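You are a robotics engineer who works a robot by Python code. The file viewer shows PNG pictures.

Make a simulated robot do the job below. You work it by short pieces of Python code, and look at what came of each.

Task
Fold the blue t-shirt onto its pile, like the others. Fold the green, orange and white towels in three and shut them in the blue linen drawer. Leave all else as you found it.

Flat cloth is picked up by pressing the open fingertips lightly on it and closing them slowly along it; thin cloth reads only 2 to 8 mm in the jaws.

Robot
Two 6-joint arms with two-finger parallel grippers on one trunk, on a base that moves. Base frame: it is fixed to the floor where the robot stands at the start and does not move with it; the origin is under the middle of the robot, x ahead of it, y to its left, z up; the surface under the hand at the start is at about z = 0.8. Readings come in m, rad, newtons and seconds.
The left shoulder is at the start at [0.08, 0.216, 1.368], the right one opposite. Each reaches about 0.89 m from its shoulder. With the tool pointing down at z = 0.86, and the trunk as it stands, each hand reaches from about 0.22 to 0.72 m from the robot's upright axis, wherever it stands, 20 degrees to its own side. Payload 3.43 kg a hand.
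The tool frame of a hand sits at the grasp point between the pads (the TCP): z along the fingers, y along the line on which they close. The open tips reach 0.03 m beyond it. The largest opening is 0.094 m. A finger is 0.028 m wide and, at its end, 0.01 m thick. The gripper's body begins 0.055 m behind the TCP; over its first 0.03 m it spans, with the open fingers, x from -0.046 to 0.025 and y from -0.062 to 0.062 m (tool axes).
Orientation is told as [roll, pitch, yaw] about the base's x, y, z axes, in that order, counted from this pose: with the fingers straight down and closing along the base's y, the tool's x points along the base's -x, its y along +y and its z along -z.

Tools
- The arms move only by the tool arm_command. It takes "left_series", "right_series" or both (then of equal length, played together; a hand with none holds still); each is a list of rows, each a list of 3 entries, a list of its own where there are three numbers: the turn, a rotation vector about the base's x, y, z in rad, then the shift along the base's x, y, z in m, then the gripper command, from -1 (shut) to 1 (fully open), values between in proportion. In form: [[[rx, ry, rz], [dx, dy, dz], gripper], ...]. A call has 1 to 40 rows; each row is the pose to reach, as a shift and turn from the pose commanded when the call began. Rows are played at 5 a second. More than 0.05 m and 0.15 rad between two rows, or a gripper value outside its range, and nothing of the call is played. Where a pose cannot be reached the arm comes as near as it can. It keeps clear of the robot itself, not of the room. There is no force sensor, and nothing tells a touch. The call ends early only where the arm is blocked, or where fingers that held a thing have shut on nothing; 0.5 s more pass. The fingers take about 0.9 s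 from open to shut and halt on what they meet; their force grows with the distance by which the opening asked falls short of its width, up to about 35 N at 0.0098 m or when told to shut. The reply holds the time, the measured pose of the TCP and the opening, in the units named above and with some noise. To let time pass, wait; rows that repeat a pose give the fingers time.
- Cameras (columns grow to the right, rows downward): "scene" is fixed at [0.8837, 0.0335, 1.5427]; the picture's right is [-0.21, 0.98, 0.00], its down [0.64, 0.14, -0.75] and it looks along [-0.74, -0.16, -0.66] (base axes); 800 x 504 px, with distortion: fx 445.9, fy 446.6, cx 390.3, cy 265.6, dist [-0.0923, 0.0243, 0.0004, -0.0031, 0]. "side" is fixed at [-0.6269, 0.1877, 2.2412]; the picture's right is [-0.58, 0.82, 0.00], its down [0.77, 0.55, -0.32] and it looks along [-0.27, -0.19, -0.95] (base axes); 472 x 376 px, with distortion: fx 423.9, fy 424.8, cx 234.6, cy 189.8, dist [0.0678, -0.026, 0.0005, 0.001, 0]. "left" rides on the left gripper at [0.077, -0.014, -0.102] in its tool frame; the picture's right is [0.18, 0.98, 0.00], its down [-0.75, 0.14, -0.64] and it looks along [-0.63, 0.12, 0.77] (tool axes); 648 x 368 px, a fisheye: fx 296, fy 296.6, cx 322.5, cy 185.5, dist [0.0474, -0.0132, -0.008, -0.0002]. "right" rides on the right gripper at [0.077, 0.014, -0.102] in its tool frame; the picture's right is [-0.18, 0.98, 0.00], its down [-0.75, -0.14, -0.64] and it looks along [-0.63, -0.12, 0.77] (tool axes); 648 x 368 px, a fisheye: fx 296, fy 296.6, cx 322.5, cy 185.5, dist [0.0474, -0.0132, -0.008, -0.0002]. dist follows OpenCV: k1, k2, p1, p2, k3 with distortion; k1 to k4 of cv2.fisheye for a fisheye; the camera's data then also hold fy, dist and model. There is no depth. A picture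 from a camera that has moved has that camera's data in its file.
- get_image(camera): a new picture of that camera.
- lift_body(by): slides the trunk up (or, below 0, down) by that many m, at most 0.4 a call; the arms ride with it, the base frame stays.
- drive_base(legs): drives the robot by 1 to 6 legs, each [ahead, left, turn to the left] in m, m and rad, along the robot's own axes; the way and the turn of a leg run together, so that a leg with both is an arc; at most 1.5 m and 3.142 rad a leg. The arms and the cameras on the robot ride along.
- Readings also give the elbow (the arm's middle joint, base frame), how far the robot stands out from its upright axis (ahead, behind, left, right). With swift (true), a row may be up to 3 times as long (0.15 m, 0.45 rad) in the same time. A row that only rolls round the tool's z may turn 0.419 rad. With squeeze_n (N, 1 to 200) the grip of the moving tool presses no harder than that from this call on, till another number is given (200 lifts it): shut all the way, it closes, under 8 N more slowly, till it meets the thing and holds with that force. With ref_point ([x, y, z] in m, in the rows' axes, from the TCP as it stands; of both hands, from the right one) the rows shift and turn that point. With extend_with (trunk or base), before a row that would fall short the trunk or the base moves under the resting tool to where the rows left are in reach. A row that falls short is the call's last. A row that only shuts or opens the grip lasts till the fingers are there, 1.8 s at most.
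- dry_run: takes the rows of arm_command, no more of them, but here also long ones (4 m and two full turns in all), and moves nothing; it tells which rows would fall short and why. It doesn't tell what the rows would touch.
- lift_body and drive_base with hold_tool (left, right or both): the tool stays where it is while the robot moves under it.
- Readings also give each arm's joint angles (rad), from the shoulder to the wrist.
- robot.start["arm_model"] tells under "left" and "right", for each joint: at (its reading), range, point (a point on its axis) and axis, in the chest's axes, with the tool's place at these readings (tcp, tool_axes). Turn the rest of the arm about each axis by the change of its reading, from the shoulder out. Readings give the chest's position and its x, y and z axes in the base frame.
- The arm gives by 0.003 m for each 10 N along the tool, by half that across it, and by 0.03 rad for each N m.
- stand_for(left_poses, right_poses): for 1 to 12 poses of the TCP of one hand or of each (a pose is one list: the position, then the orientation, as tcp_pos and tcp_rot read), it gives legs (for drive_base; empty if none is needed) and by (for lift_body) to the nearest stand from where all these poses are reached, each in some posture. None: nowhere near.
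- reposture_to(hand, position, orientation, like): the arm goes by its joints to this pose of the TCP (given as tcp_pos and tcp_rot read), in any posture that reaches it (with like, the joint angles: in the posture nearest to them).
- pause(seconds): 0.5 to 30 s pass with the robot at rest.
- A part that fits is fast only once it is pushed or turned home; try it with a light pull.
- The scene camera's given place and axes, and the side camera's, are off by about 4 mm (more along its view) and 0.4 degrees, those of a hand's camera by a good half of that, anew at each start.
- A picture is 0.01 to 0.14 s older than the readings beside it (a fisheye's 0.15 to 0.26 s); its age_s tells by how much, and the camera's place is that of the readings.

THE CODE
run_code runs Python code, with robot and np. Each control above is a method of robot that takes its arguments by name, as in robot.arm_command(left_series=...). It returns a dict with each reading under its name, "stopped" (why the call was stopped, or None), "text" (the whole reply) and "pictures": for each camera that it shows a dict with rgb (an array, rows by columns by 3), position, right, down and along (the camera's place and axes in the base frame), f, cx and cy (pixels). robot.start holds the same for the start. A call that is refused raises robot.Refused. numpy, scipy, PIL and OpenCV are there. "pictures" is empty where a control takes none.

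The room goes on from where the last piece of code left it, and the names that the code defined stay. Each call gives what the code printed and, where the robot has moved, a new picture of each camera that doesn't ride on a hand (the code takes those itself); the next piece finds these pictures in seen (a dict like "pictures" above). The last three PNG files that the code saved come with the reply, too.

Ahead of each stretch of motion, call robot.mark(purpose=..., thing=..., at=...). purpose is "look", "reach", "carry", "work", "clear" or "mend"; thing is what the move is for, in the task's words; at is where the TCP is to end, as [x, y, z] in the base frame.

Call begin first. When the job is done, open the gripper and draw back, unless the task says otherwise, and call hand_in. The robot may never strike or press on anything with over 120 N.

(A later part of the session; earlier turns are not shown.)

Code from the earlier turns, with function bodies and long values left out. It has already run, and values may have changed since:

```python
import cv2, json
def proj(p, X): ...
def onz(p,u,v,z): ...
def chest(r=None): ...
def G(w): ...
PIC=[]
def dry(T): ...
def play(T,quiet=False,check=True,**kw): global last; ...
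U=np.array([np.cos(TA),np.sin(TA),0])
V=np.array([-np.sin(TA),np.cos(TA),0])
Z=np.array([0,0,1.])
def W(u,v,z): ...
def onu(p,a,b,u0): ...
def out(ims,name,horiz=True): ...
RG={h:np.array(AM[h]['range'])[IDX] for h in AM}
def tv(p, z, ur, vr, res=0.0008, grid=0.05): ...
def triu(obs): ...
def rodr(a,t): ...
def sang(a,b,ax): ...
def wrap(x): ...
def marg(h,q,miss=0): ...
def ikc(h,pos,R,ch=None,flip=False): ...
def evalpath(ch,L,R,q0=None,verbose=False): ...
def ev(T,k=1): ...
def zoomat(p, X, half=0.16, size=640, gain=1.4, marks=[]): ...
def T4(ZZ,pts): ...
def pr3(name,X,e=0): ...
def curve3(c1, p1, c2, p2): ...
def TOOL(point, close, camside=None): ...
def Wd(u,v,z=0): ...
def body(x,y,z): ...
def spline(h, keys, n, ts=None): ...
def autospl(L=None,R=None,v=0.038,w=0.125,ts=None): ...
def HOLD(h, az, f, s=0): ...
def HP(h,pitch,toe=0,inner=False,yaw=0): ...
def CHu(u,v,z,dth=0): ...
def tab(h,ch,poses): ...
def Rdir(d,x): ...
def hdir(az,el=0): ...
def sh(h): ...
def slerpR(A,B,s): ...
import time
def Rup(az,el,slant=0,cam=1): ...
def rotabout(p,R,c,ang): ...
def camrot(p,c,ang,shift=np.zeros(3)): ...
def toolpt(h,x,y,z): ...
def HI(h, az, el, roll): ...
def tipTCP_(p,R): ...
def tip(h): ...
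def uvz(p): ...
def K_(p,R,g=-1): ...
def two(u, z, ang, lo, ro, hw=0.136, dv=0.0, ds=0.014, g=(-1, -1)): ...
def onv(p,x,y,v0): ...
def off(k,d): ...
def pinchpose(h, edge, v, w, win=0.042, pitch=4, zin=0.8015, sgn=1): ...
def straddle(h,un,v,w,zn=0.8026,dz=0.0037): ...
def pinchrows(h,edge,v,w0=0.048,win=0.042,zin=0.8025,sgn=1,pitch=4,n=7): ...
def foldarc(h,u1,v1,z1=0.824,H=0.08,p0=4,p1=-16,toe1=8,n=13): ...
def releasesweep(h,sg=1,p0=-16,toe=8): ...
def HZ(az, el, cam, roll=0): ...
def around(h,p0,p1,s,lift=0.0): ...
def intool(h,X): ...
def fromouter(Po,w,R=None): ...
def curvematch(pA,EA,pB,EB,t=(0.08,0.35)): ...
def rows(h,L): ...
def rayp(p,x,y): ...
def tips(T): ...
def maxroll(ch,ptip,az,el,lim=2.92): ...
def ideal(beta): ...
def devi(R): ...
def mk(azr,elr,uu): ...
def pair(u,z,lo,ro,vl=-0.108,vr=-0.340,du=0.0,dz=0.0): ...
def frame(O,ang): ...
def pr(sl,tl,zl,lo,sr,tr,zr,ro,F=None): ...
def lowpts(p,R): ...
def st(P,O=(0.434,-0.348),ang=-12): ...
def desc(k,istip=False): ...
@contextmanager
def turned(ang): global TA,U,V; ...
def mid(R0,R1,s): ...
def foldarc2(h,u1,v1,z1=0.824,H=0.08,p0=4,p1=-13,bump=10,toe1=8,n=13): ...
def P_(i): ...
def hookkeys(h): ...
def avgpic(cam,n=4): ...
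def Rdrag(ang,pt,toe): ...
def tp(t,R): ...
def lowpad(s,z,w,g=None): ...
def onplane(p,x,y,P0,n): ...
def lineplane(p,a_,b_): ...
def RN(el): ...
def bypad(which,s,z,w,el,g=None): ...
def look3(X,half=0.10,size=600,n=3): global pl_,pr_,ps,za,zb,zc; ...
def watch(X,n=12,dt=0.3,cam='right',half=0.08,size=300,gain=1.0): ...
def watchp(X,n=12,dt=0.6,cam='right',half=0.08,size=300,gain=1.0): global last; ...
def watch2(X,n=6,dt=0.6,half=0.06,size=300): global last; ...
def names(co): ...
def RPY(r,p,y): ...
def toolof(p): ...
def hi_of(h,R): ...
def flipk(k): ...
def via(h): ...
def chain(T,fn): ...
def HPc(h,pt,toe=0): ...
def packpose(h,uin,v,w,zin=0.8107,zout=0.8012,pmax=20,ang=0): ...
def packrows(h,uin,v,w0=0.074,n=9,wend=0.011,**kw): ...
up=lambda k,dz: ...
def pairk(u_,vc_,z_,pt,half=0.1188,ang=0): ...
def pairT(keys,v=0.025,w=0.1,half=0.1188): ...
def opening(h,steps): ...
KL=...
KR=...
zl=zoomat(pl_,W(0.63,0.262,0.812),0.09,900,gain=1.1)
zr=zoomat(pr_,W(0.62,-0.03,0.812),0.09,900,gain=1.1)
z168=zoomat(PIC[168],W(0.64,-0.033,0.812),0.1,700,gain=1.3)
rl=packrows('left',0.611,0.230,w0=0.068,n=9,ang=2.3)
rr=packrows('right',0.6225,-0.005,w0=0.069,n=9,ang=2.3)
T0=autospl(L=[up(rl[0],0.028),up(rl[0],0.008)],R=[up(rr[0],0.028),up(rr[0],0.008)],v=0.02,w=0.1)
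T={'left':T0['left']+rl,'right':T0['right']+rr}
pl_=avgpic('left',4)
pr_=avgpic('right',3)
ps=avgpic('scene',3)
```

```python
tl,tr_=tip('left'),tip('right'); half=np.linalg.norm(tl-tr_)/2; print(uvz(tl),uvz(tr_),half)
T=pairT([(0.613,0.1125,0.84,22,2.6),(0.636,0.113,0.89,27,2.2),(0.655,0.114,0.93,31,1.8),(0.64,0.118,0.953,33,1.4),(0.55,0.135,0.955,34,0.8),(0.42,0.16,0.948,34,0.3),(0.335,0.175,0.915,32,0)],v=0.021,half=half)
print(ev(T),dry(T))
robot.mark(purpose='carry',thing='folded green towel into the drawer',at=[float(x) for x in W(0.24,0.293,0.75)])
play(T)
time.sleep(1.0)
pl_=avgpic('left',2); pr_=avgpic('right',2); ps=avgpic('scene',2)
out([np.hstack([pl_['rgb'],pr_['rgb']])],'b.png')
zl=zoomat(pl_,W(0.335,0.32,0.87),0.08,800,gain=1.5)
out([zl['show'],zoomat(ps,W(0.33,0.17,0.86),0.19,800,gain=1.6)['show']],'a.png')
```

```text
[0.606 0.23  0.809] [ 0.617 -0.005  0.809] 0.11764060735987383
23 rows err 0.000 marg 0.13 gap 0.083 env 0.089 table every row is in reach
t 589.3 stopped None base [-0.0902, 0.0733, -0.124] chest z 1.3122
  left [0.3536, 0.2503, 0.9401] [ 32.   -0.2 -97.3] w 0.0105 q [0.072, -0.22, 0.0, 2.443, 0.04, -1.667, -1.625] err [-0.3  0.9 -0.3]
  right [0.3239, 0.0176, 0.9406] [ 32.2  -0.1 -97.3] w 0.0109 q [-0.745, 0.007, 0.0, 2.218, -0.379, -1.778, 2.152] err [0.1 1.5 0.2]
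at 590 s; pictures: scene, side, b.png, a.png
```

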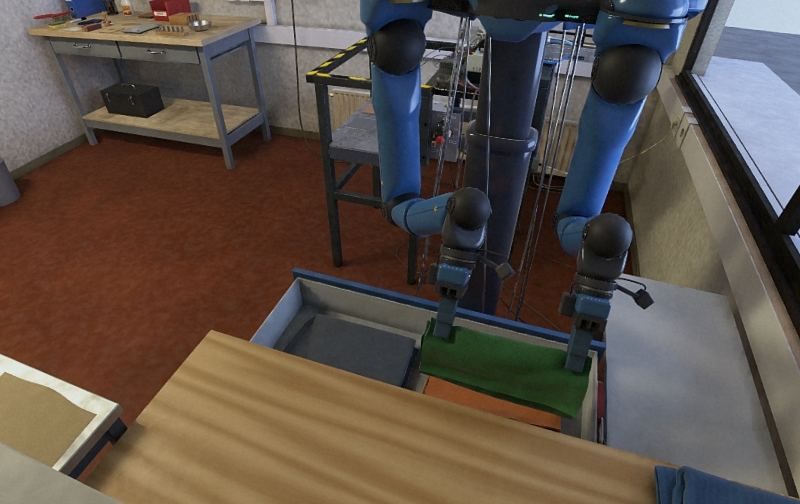

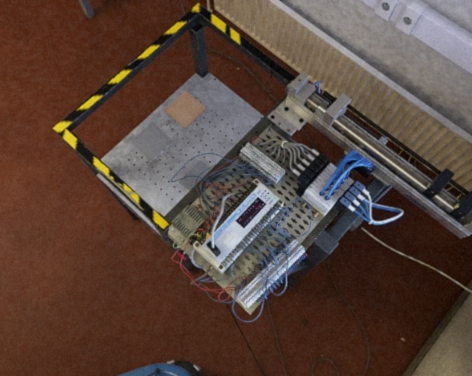

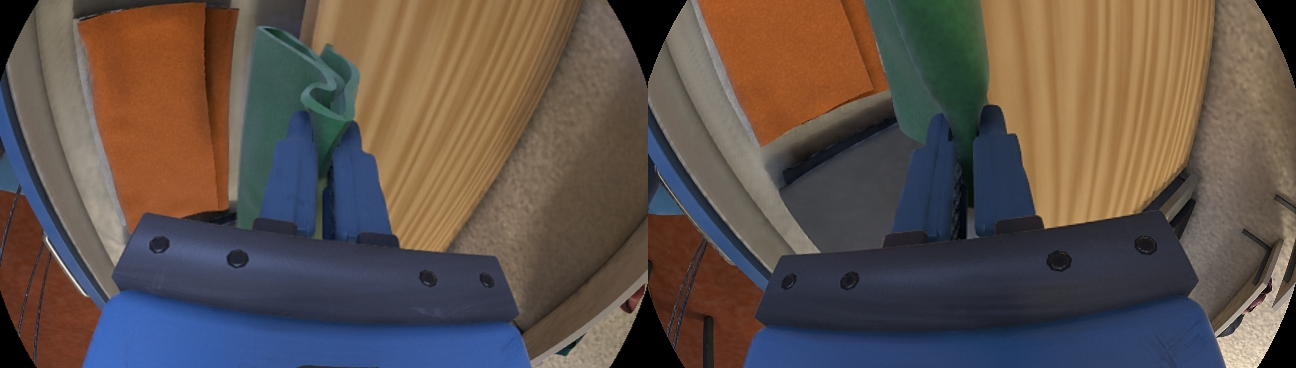

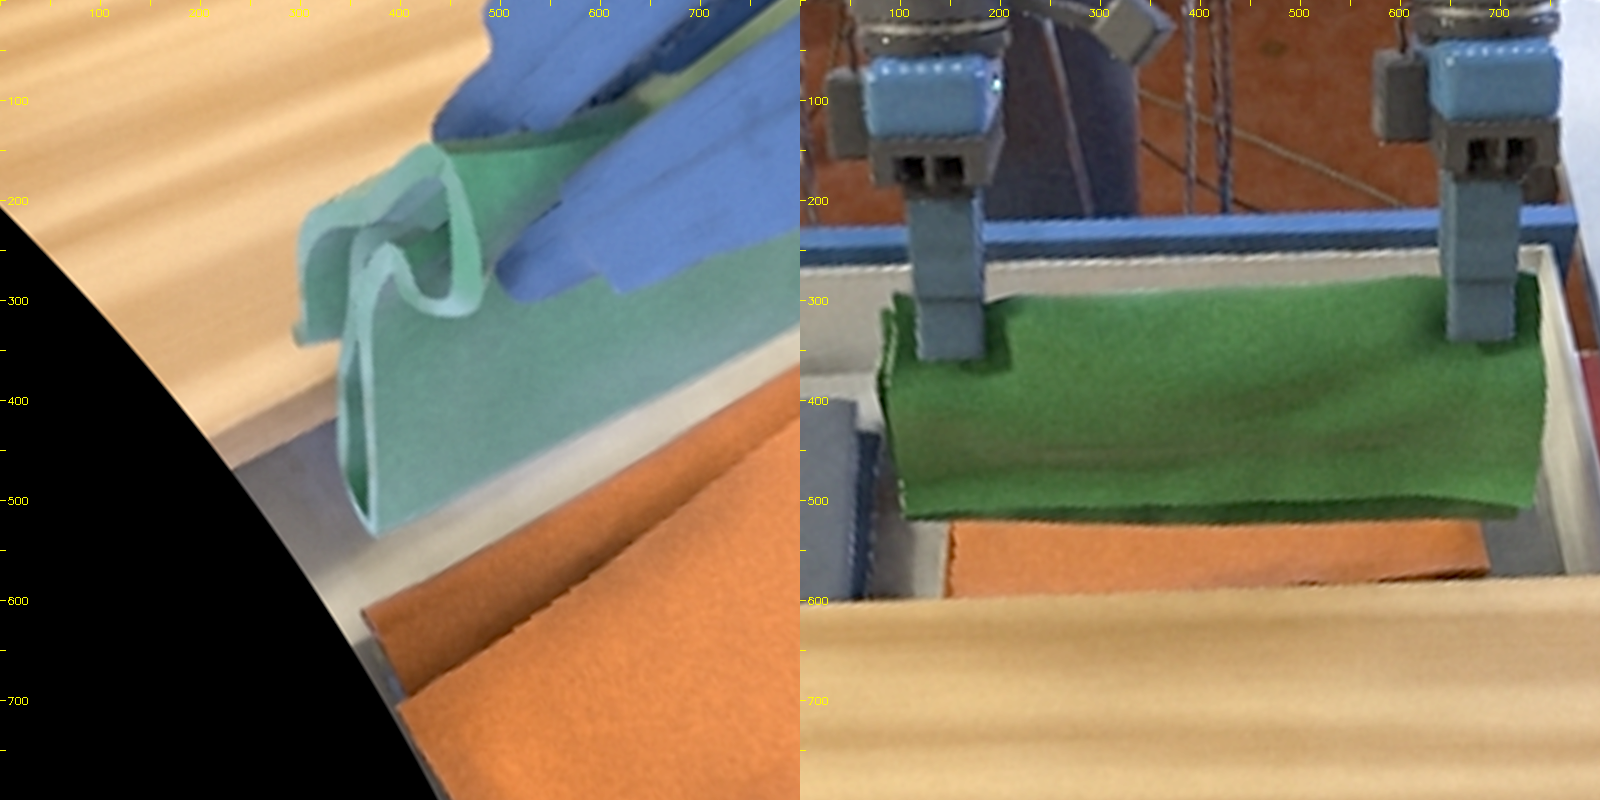

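```python
cand=[i for i,p in enumerate(PIC) if p.get('model')=='fisheye' and np.linalg.norm(np.asarray(p['position'])-W(0.195,0.352,0.835))<0.03]
print([(i,tuple(uvz(np.array(PIC[i]['position'])))) for i in cand])
pq=PIC[cand[-1]]
print('far',triu([(pl_,238,9),(pq,529,96)]),'T',triu([(pl_,206,3),(pq,503,74)]),'near',triu([(pl_,77,19),(pq,264,38)]))
print('green bottom',uvz(onv(zl,375,537,0.324)),uvz(tip('left')))
out([tv(pl_,0.70,(0.12,0.40),(0.0,0.38),0.0005),tv(pr_,0.70,(0.12,0.40),(-0.15,0.15),0.0005)],'a.png')
```

```text
[(596, (np.float64(0.195), np.float64(0.372), np.float64(0.814))), (597, (np.float64(0.195), np.float64(0.372), np.float64(0.814))), (598, (np.float64(0.195), np.float64(0.372), np.float64(0.814))), (630, (np.float64(0.206), np.float64(0.353), np.float64(0.83))), (631, (np.float64(0.206), np.float64(0.353), np.float64(0.83))), (632, (np.float64(0.206), np.float64(0.353), np.float64(0.83))), (638, (np.float64(0.194), np.float64(0.353), np.float64(0.834))), (639, (np.float64(0.194), np.float64(0.353), np.float64(0.834)))]
far (array([0.3593, 0.3213, 0.691 ]), array([-0.1,  0.4,  0.3, -0.5])) T (array([0.322 , 0.3296, 0.698 ]), array([ 0. , -0.3, -0.1,  0.4])) near (array([0.192 , 0.3263, 0.7077]), array([-1.2,  2.6,  3.7, -5. ]))
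green bottom [0.341 0.324 0.797] [0.335 0.293 0.915]
at 590 s; pictures: a.png
```

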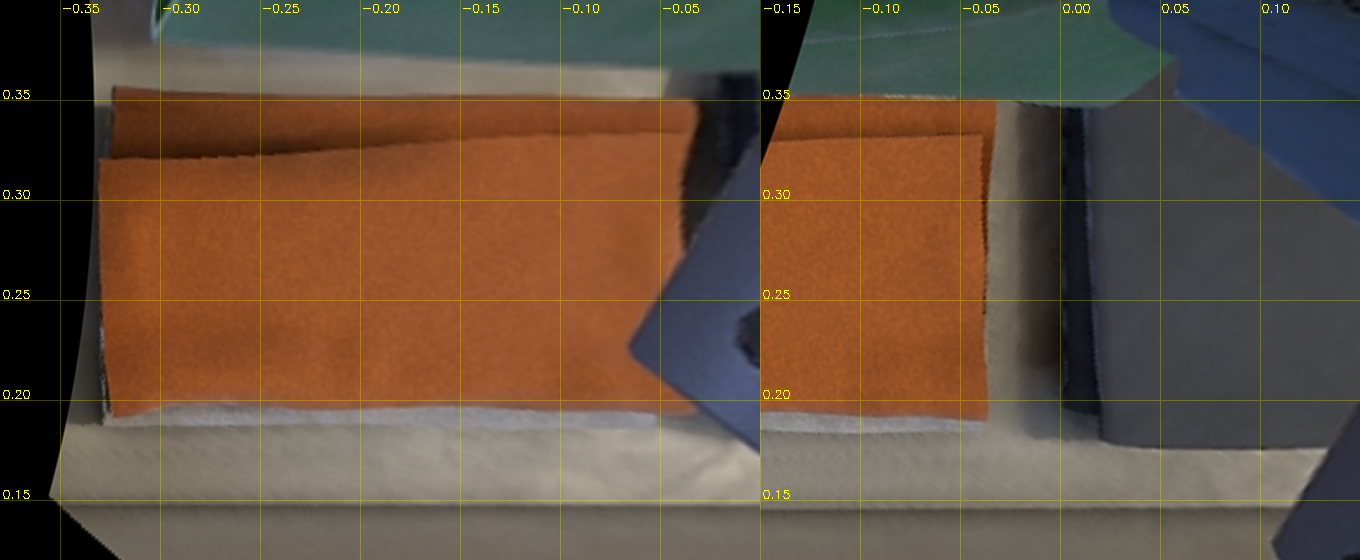

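```python
vcD=0.178
T=pairT([(0.345,0.177,0.872,31),(0.353,vcD,0.836,28),(0.339,vcD,0.812,25),(0.309,vcD,0.789,20),(0.274,vcD,0.762,14),(0.25,vcD,0.738,9),(0.24,vcD,0.723,7)],v=0.014,half=half)
print(ev(T),dry(T))
robot.mark(purpose='carry',thing='folded green towel into the drawer',at=[float(x) for x in T['left'][-1][0]])
play(T)
pl_=avgpic('left',3); pr_=avgpic('right',3); ps=avgpic('scene',2)
out([np.hstack([pl_['rgb'],pr_['rgb']])],'b.png')
out([zoomat(pl_,W(0.27,0.32,0.71),0.10,800,gain=1.5)['show'],zoomat(ps,W(0.27,0.17,0.71),0.2,800,gain=1.6)['show']],'a.png')
```

```text
17 rows err 0.000 marg 0.16 gap 0.083 env 0.058 cart every row is in reach
t 594.4 stopped None base [-0.0902, 0.0733, -0.124] chest z 1.3122
  left [0.2722, 0.2643, 0.7521] [  7.    0.  -97.1] w 0.0097 q [0.084, -0.342, 0.0, 2.021, 0.01, -1.557, -1.649] err [-0.   1.3 -0.7]
  right [0.2422, 0.0314, 0.7526] [  7.   -0.1 -97.3] w 0.0109 q [-0.75, -0.108, 0.0, 1.822, -0.086, -1.623, 2.313] err [ 0.1  1.8 -0.2]
at 594 s; pictures: scene, side, b.png, a.png
```

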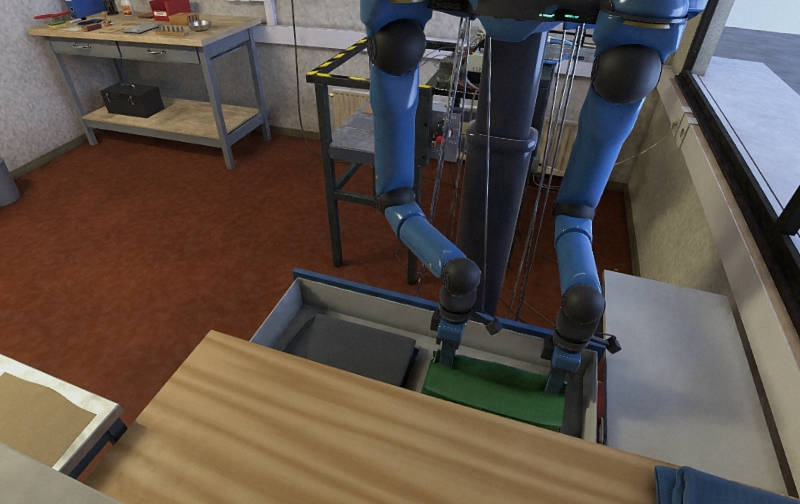

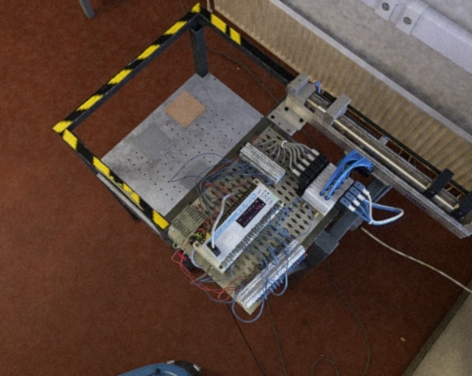

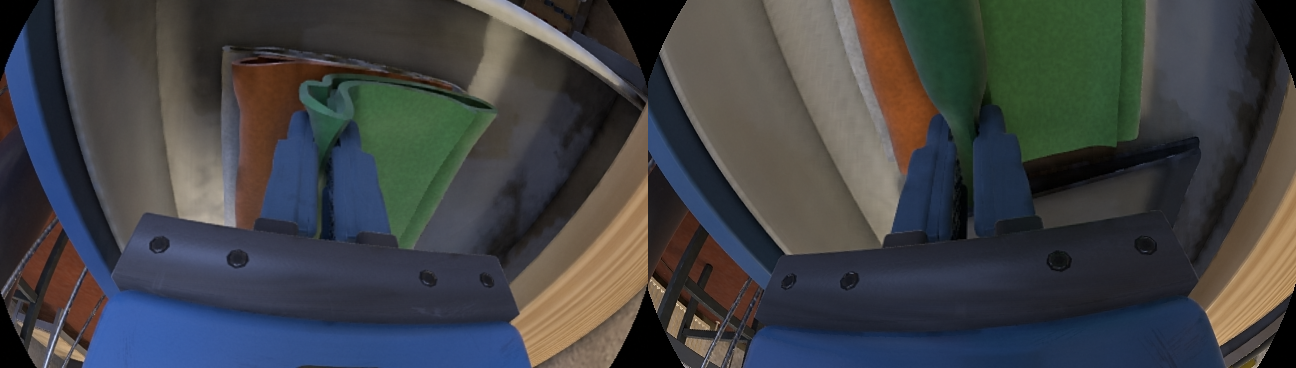

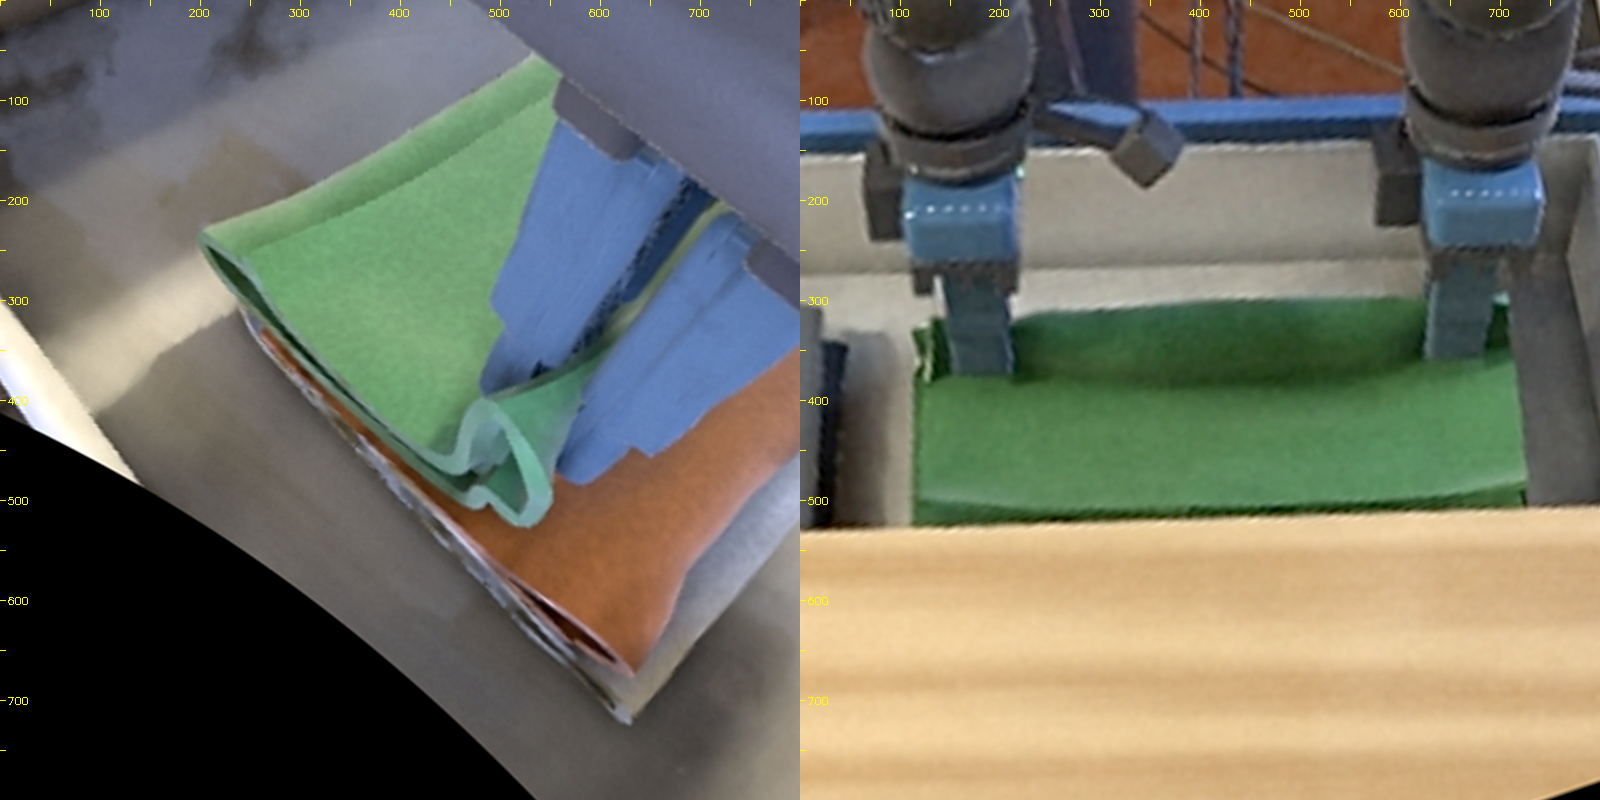

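```python
steps=[(-0.002,0.001,0.024),(-0.007,0.002,0.044),(-0.011,0.003,0.066),(-0.012,0.004,0.086),(-0.012,0.005,0.088)]
T={h:opening(h,steps) for h in ('left','right')}
robot.mark(purpose='clear',thing='folded green towel',at=[float(x) for x in T['left'][-1][0]])
play(T)
pl_=avgpic('left',3); pr_=avgpic('right',3); pl_g=pl_; pr_g=pr_
out([np.hstack([pl_['rgb'],pr_['rgb']])],'b.png')
out([zoomat(pl_,W(0.26,0.32,0.71),0.10,800,gain=1.5)['show']],'a.png')
```

```text
t 595.7 stopped None base [-0.0902, 0.0733, -0.124] chest z 1.3122
  left [0.2604, 0.2656, 0.7573] [  6.9  -0.2 -97.1] w 0.0881 q [0.089, -0.374, 0.0, 2.059, 0.012, -1.567, -1.655] err [ 0.1  1.1 -0.5]
  right [0.2302, 0.0326, 0.7575] [  7.   -0.2 -97.4] w 0.0881 q [-0.777, -0.131, 0.0, 1.859, -0.089, -1.642, 2.339] err [-0.   1.4 -0.3]
at 596 s; pictures: scene, side, b.png, a.png
```

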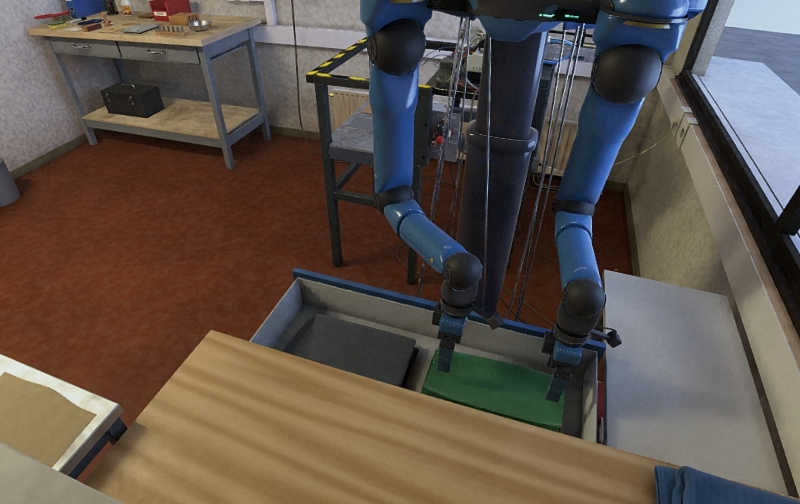

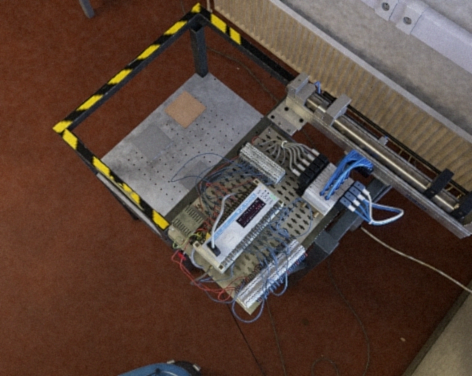

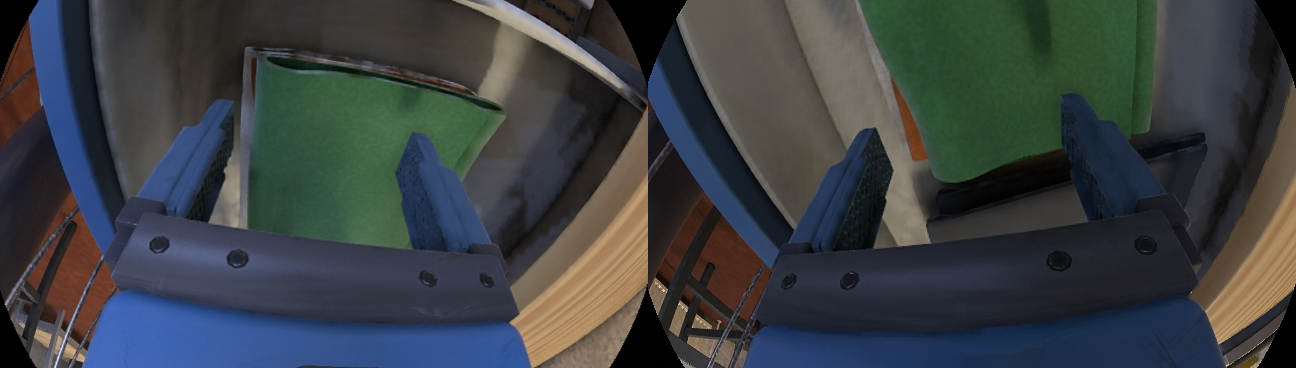

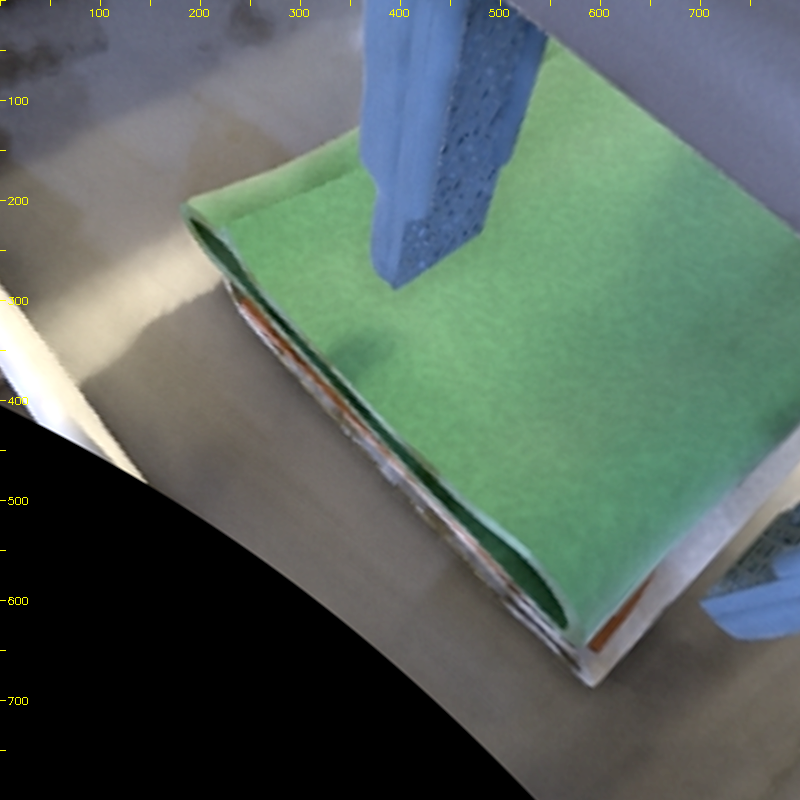

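```python
print(robot.start['arm_model']['left'].keys() if isinstance(robot.start['arm_model']['left'],dict) else '')
print(RG if 'RG' in globals() else '')
ch=chest(); print(uvz(ch[0]))
L=[]
for nm,u_,z_,pt in [('out',0.22,0.81,10),('over',0.12,0.80,10),('behind',0.085,0.785,10),('start',0.09,0.745,12),('p1',0.16,0.745,18),('p2',0.25,0.745,26),('end',0.39,0.745,32)]:
    R=HPc('left',pt); L.append((nm,tp(W(u_,0.275,z_),R),R))
tab('left',ch,L)
L=[]
for nm,u_,v_,z_,pt in [('out',0.24,0.05,0.81,12),('park',0.27,-0.12,0.88,28),('park2',0.25,-0.16,0.88,30)]:
    R=HPc('right',pt); L.append((nm,tp(W(u_,v_,z_),R),R))
tab('right',ch,L)
```

```text
dict_keys(['at', 'range', 'point', 'axis', 'slides', 'tcp', 'tool_axes'])
{'left': array([[-1.8675 ,  1.8675 ],
       [-1.15192,  2.16421],
       [ 0.03491,  2.56563],
       [-2.86234,  2.86234],
       [-2.00713,  2.00713],
       [-3.00197,  3.00197]]), 'right': array([[-1.8675 ,  1.8675 ],
       [-1.15192,  2.16421],
       [ 0.03491,  2.56563],
       [-2.86234,  2.86234],
       [-2.00713,  2.00713],
       [-3.00197,  3.00197]])}
[-0.101  0.062  1.312]
  out      [-0.01 -0.41  0.    2.34 -0.   -1.75 -1.56] miss 0.000 marg 0.23 env 0.143 cart | flip [3.14 1.75 1.58] -0.28
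  over     [-0.02 -0.75  0.    2.47 -0.   -1.54 -1.55] miss 0.000 marg 0.10 env 0.134 cart | flip [3.14 1.54 1.59] -0.28
  behind   [-0.04 -0.87  0.    2.45 -0.01 -1.41 -1.53] miss 0.000 marg 0.12 env 0.120 cart | flip [3.14 1.41 1.61] -0.27
  start    [-0.04 -0.86  0.    2.32 -0.01 -1.25 -1.53] miss 0.000 marg 0.25 env 0.085 cart | flip [3.13 1.25 1.61] -0.27
  p1       [-0.02 -0.71  0.    2.26 -0.01 -1.23 -1.55] miss 0.000 marg 0.31 env 0.081 cart | flip [3.13 1.23 1.59] -0.27
  p2       [-0.01 -0.53  0.    2.14 -0.01 -1.16 -1.56] miss 0.000 marg 0.43 env 0.074 cart | flip [3.13 1.16 1.59] -0.27
  end      [-0.01 -0.19  0.    1.86 -0.   -1.11 -1.56] miss 0.000 marg 0.70 env 0.038 table | flip [3.14 1.11 1.58] -0.27
  out      [-0.77 -0.14  0.    2.11 -0.15 -1.82  2.29] miss 0.000 marg 0.18 env 0.162 table | flip [ 2.99  1.82 -0.85] -0.13
  park     [-0.19 -0.41  0.    2.49 -0.09 -1.6   1.73] miss 0.000 marg 0.07 env 0.214 table | flip [ 3.05  1.6  -1.41] -0.19
  park2    [ 0.04 -0.52  0.    2.54  0.02 -1.49  1.53] miss 0.000 marg 0.03 env 0.229 table | flip [-3.12  1.49 -1.61] -0.26
at 596 s; pictures: none, as the robot has not moved
```

```python
KL=[K_(W(0.227,0.293,0.775),HPc('left',8),G(0.08)),K_(W(0.195,0.286,0.808),HPc('left',9),G(0.05)),K_(W(0.125,0.279,0.805),HPc('left',10),G(0.012)),K_(W(0.088,0.277,0.782),HPc('left',11),G(0.004)),K_(W(0.088,0.277,0.746),HPc('left',12),G(0.004))]
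KR=[K_(W(0.23,0.06,0.775),HPc('right',9),G(0.086)),K_(W(0.245,0.035,0.815),HPc('right',12),G(0.08)),K_(W(0.275,-0.03,0.85),HPc('right',19),G(0.07)),K_(W(0.29,-0.075,0.862),HPc('right',22),G(0.065)),K_(W(0.295,-0.10,0.866),HPc('right',24),G(0.06))]
T=autospl(L=KL,R=KR,v=0.024,w=0.1); print(ev(T),dry(T))
for k in T['left']:
    w_=(k[2]+1)/2*0.094+0.012; print(uvz(k[0]+k[1]@np.array([0,-w_/2-0.01,0.03])),uvz(k[0]+k[1]@np.array([0,w_/2+0.01,0.03])))
```

```text
11 rows err 0.000 marg 0.09 gap 0.081 env 0.085 cart every row is in reach
[0.17  0.294 0.746] [0.285 0.294 0.761]
[0.172 0.293 0.767] [0.282 0.293 0.783]
[0.168 0.29  0.788] [0.264 0.29  0.803]
[0.155 0.286 0.801] [0.238 0.286 0.814]
[0.142 0.284 0.802] [0.212 0.284 0.814]
[0.125 0.282 0.802] [0.184 0.282 0.812]
[0.109 0.28  0.802] [0.157 0.28  0.81 ]
[0.091 0.278 0.798] [0.132 0.278 0.805]
[0.073 0.277 0.786] [0.11  0.277 0.793]
[0.07  0.277 0.768] [0.106 0.277 0.775]
[0.07  0.277 0.742] [0.106 0.277 0.75 ]
at 596 s; pictures: scene, side
```

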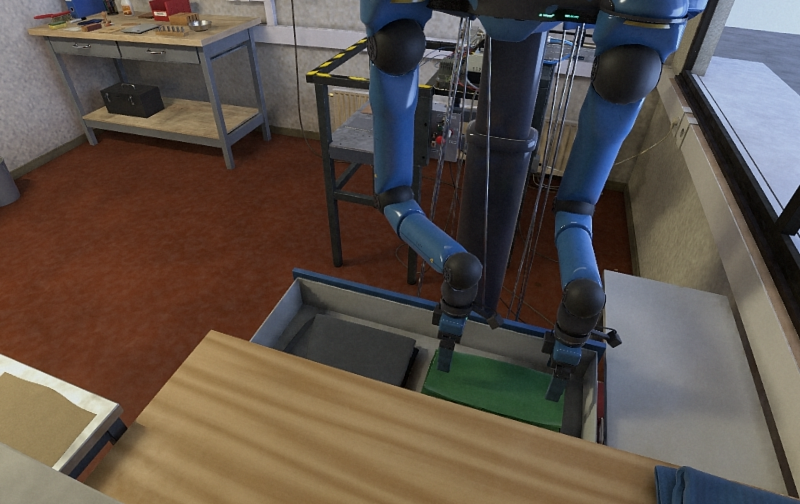

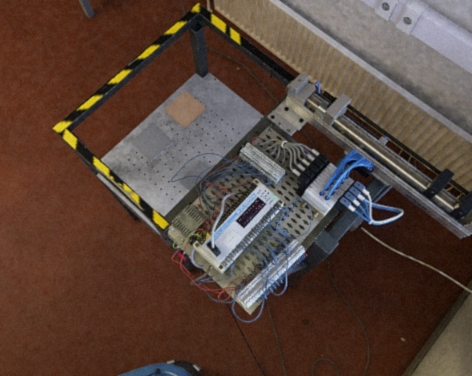

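```python
KL=[K_(W(0.227,0.293,0.775),HPc('left',8),G(0.078)),K_(W(0.195,0.286,0.808),HPc('left',9),G(0.045)),K_(W(0.125,0.279,0.806),HPc('left',10),-1),K_(W(0.087,0.277,0.784),HPc('left',11),-1),K_(W(0.088,0.277,0.746),HPc('left',12),-1)]
T=autospl(L=KL,R=KR,v=0.022,w=0.1); print(ev(T),dry(T))
robot.mark(purpose='reach',thing='front of the blue linen drawer',at=[float(x) for x in T['left'][-1][0]])
play(T)
pl_=avgpic('left',4); pr_=avgpic('right',3); ps=avgpic('scene',4)
out([np.hstack([pl_['rgb'],pr_['rgb']])],'b.png')
zl=zoomat(pl_,W(0.25,0.30,0.71),0.11,800,gain=1.4); zs=zoomat(ps,W(0.27,0.17,0.71),0.2,800,gain=1.6)
out([zl['show'],zs['show']],'a.png')
```

```text
12 rows err 0.000 marg 0.08 gap 0.081 env 0.083 cart every row is in reach
t 598.6 stopped None base [-0.0902, 0.0733, -0.124] chest z 1.3122
  left [0.1158, 0.2652, 0.7747] [ 12.1  -0.2 -97.1] w 0.0 q [0.017, -0.864, 0.0, 2.32, 0.007, -1.244, -1.587] err [-0.7  0.9 -0.6]
  right [0.2681, -0.1337, 0.8934] [ 24.    0.1 -97.2] w 0.0601 q [-0.244, -0.284, 0.0, 2.379, -0.098, -1.686, 1.782] err [ 0.4  1.7 -0. ]
at 599 s; pictures: scene, side, b.png, a.png
```

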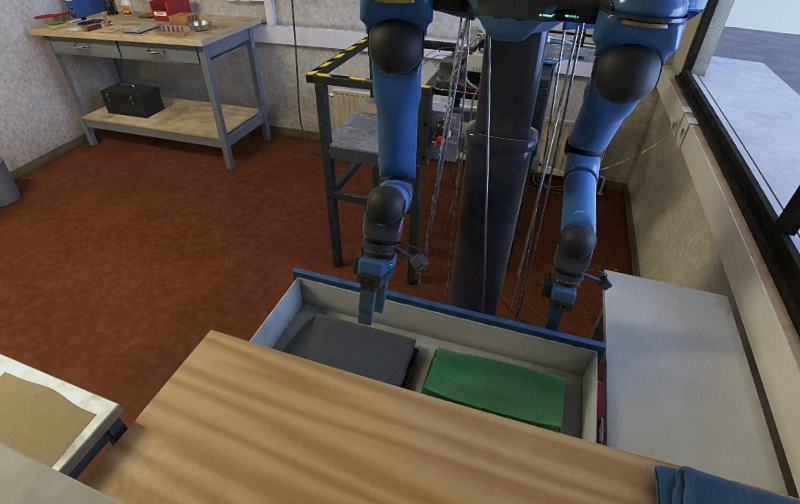

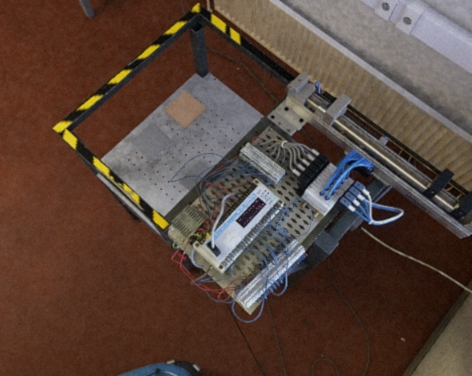

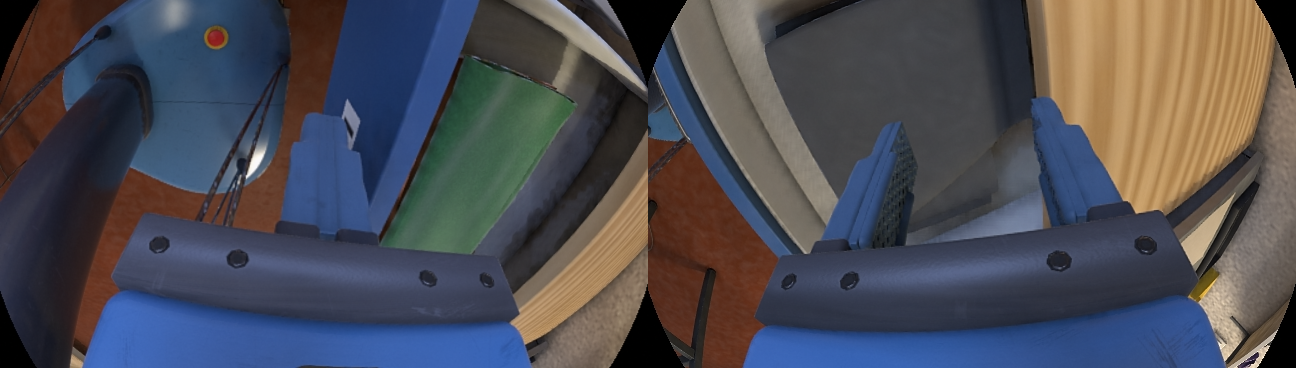

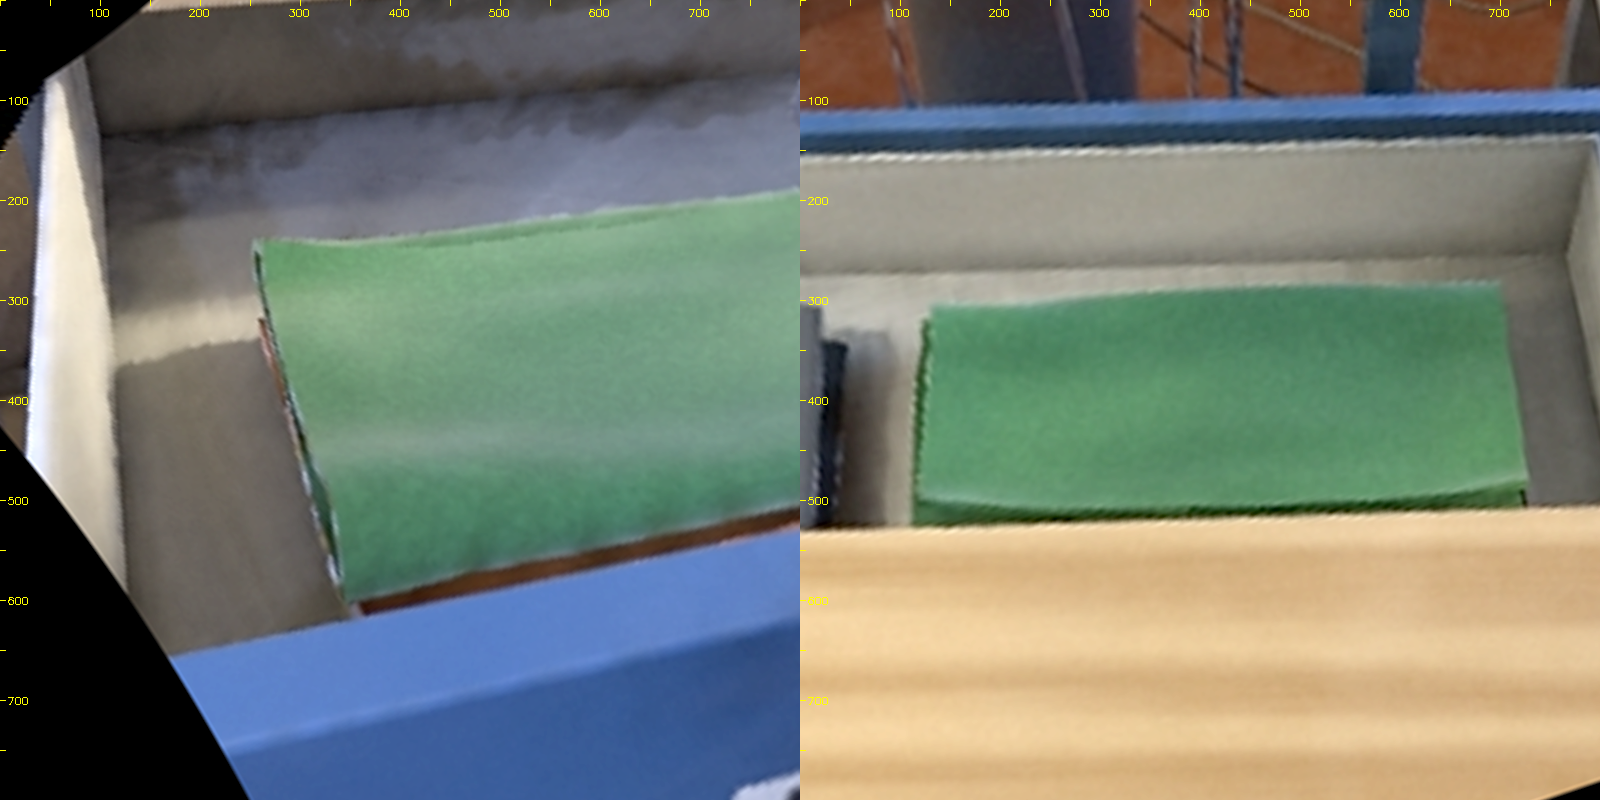

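```python
for px in [(346,99),(359,120),(352,150),(343,122)]: print(uvz(onu(pl_,*px,0.112)))
zg=zoomat(pl_g,W(0.26,0.32,0.71),0.10,800,gain=1.5)
print('far corner',triu([(zl,256,242),(zg,184,206)]),'near',triu([(zl,343,598),(zg,577,645)]),'bulb top',triu([(zl,333,512),(zg,510,537)]))
print('panel top outer edge',uvz(onz(zl,500,687,0.774)),'inner',uvz(onz(zl,500,587,0.774)))
def fv(p,u0,vr,zr,res=0.0004,gain=1.4):
    vs=np.arange(vr[1],vr[0],-res); zs_=np.arange(zr[1],zr[0],-res); A_,B_=np.meshgrid(vs,zs_)
    q=proj(p,u0*U+A_[...,None]*V+B_[...,None]*Z).astype(np.float32)
    return np.clip(cv2.remap(p['rgb'],q[...,0],q[...,1],cv2.INTER_CUBIC)*gain,0,255).astype(np.uint8)
out([fv(pl_,0.112,(0.1,0.4),(0.64,0.79)),fv(PIC[168],0.394,(0.1,0.4),(0.64,0.79))],'a.png')
```

```text
[0.112 0.282 0.703]
[0.112 0.282 0.731]
[0.112 0.263 0.733]
[0.112 0.268 0.708]
far corner (array([0.3539, 0.3245, 0.7083]), array([-0.2,  0.1,  0.1, -0.2])) near (array([0.1913, 0.3287, 0.7025]), array([ 1.7, -0.9, -1.2,  1.7])) bulb top (array([0.2174, 0.3244, 0.705 ]), array([ 5.5, -3.4, -4. ,  5.6]))
panel top outer edge [0.111 0.325 0.774] inner [0.126 0.32  0.774]
at 599 s; pictures: a.png
```

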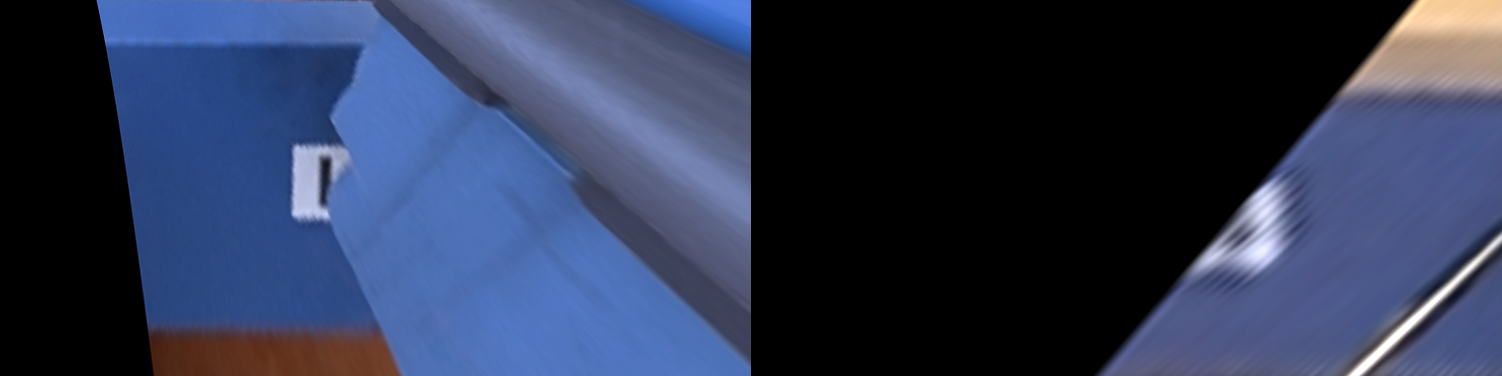

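```python
us=[0.097,0.104,0.112,0.124,0.14,0.16,0.182,0.205,0.228,0.251,0.274,0.296,0.316,0.334,0.349,0.36,0.368,0.372]
pf=lambda u_:12+18*min(1,max(0,(u_-0.1)/0.22))
T={'left':[K_(W(u_,0.277,0.746),HPc('left',pf(u_)),-1) for u_ in us]}
print(ev(T),dry(T))
robot.mark(purpose='work',thing='shut the blue linen drawer',at=[float(x) for x in tp(W(0.389,0.277,0.746),HPc('left',30))])
play(T)
pl_=avgpic('left',4); pr_=avgpic('right',3); ps=avgpic('scene',2)
out([np.hstack([pl_['rgb'],pr_['rgb']])],'b.png')
zl=zoomat(pl_,W(0.385,0.30,0.765),0.04,800,gain=1.4); zr=zoomat(pr_,W(0.385,-0.12,0.77),0.06,800,gain=1.4)
out([zl['show'],zr['show']],'a.png')
```

```text
18 rows err 0.000 marg 0.19 gap 0.234 env 0.047 table every row is in reach
t 602.5 stopped None base [-0.0902, 0.0733, -0.124] chest z 1.3121
  left [0.3884, 0.2301, 0.7705] [ 29.6   0.1 -97.4] w 0.0 q [0.002, -0.223, 0.0, 1.904, 0.0, -1.164, -1.573] err [-1.1  1.  -1.5]
  right [0.268, -0.1337, 0.8932] [ 24.    0.  -97.3] w 0.0601 q [-0.246, -0.284, 0.0, 2.379, -0.099, -1.686, 1.784] err [ 0.3  1.7 -0.2]
at 603 s; pictures: scene, side, b.png, a.png
```

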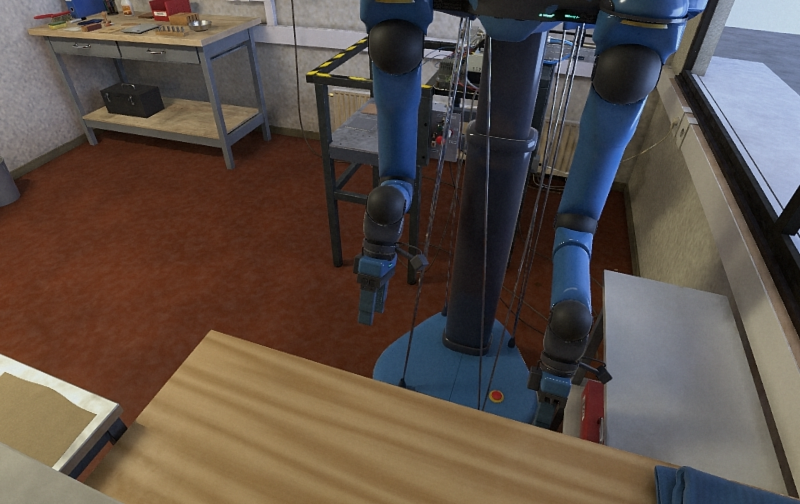

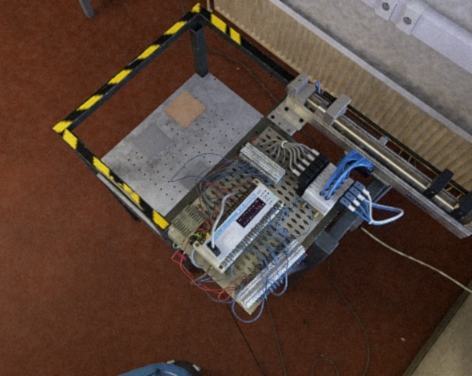

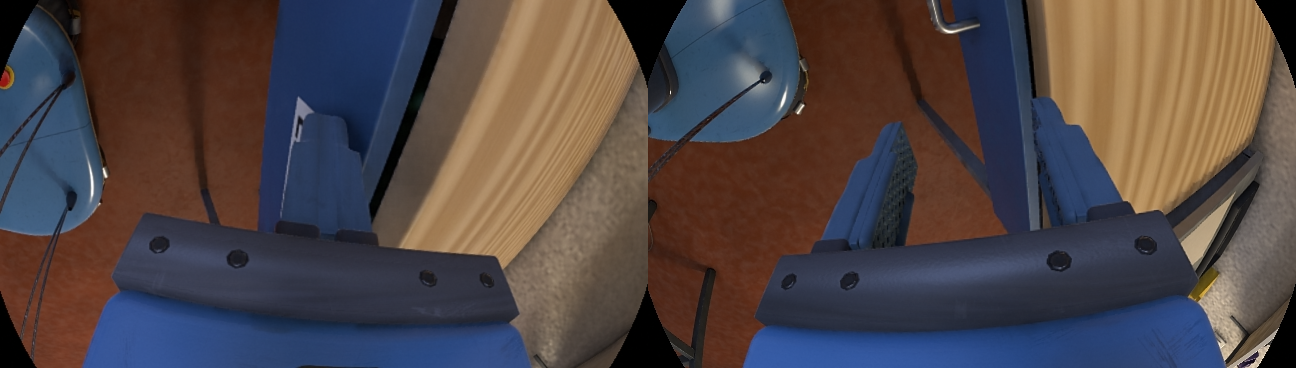

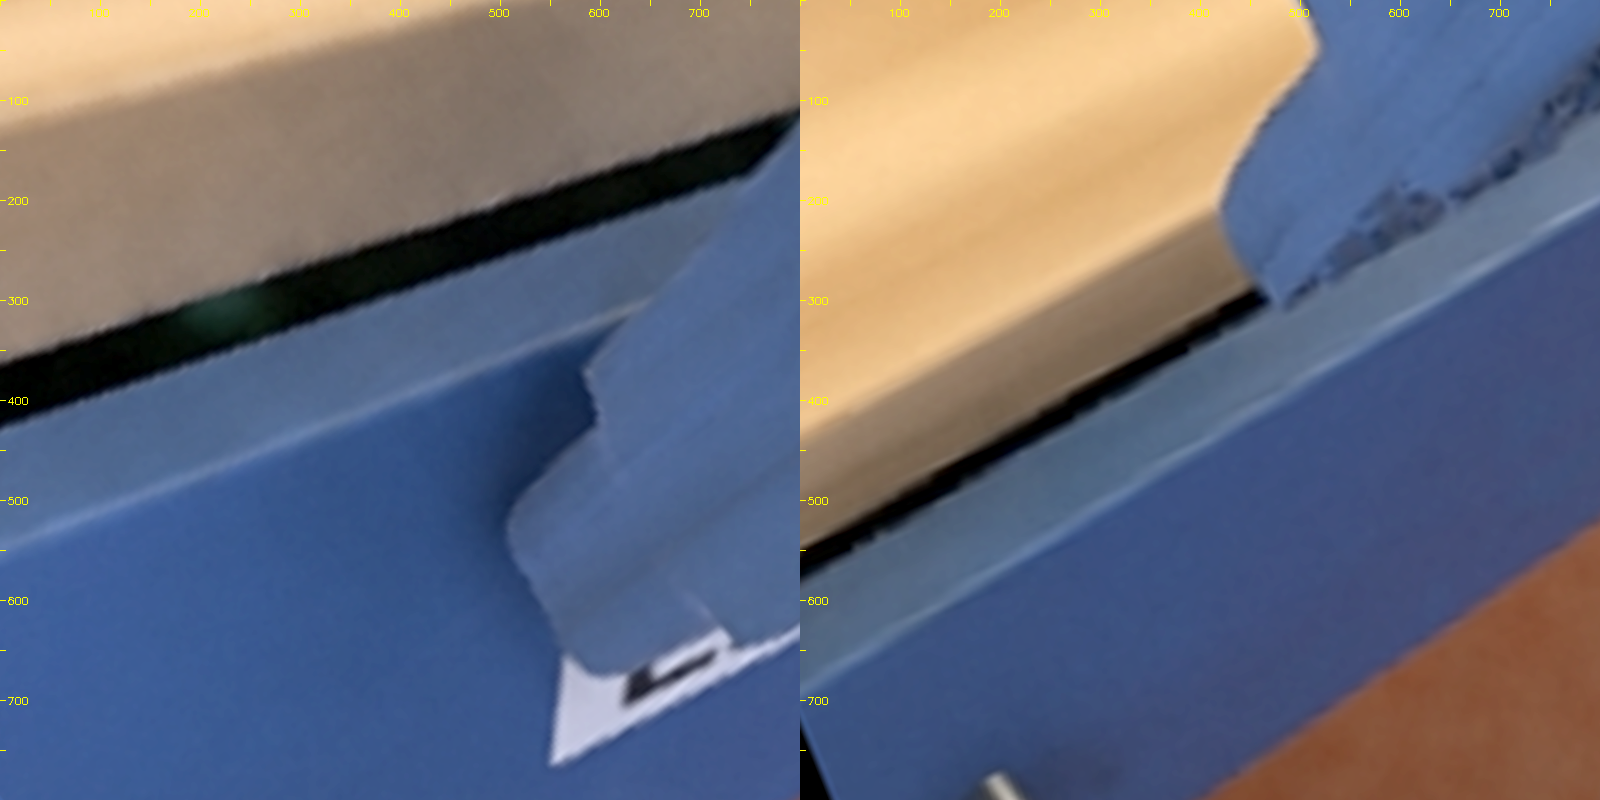

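```python
print('panel outer top L',uvz(onz(zl,300,440,0.7735)),'inner',uvz(onz(zl,300,325,0.7735)),'R',uvz(onz(zr,400,455,0.7735)),uvz(onz(zr,300,400,0.7735)))
print('table top edge L',uvz(onz(zl,250,72,0.8005)),'R',uvz(onz(zr,250,300,0.8005)),'lower edge',uvz(onu(zl,300,262,0.39)))
print('handle foot',uvz(onz(pr_,331,24,0.7105)),'corner',uvz(onz(pr_,294,30,0.7105)))
print('tip now',uvz(toolpt('left',0,0,0.03)))
```

```text
panel outer top L [0.376 0.316 0.774] inner [0.391 0.308 0.774] R [ 0.375 -0.113  0.774] [ 0.392 -0.107  0.774]
table top edge L [0.391 0.311 0.8  ] R [ 0.392 -0.1    0.8  ] lower edge [0.39  0.308 0.781]
handle foot [ 0.378 -0.072  0.71 ] corner [ 0.34  -0.068  0.71 ]
tip now [0.371 0.278 0.745]
at 603 s; pictures: none, as the robot has not moved
```

```python
T={'left':[K_(W(u_,0.277,0.746),HPc('left',30),-1) for u_ in (0.377,0.382,0.386,0.389,0.3915)]}
robot.mark(purpose='work',thing='shut the blue linen drawer',at=[float(x) for x in T['left'][-1][0]])
play(T)
pl_=avgpic('left',4); pr_=avgpic('right',3)
zl=zoomat(pl_,W(0.395,0.30,0.765),0.04,800,gain=1.4); zr=zoomat(pr_,W(0.385,-0.10,0.75),0.07,800,gain=1.4)
out([zl['show'],zr['show']],'a.png')
print('tip now',uvz(toolpt('left',0,0,0.03)))
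```

```text
t 603.8 stopped None base [-0.0903, 0.0733, -0.124] chest z 1.3122
  left [0.4055, 0.2279, 0.7706] [ 29.5   0.  -97.4] w 0.0 q [0.002, -0.173, 0.0, 1.859, 0.002, -1.173, -1.574] err [-3.3  1.3 -1.4]
  right [0.2673, -0.1338, 0.8935] [ 24.    0.  -97.3] w 0.0601 q [-0.246, -0.284, 0.0, 2.379, -0.099, -1.686, 1.784] err [-0.4  1.6  0.1]
tip now [0.388 0.278 0.745]
at 604 s; pictures: scene, side, a.png
```

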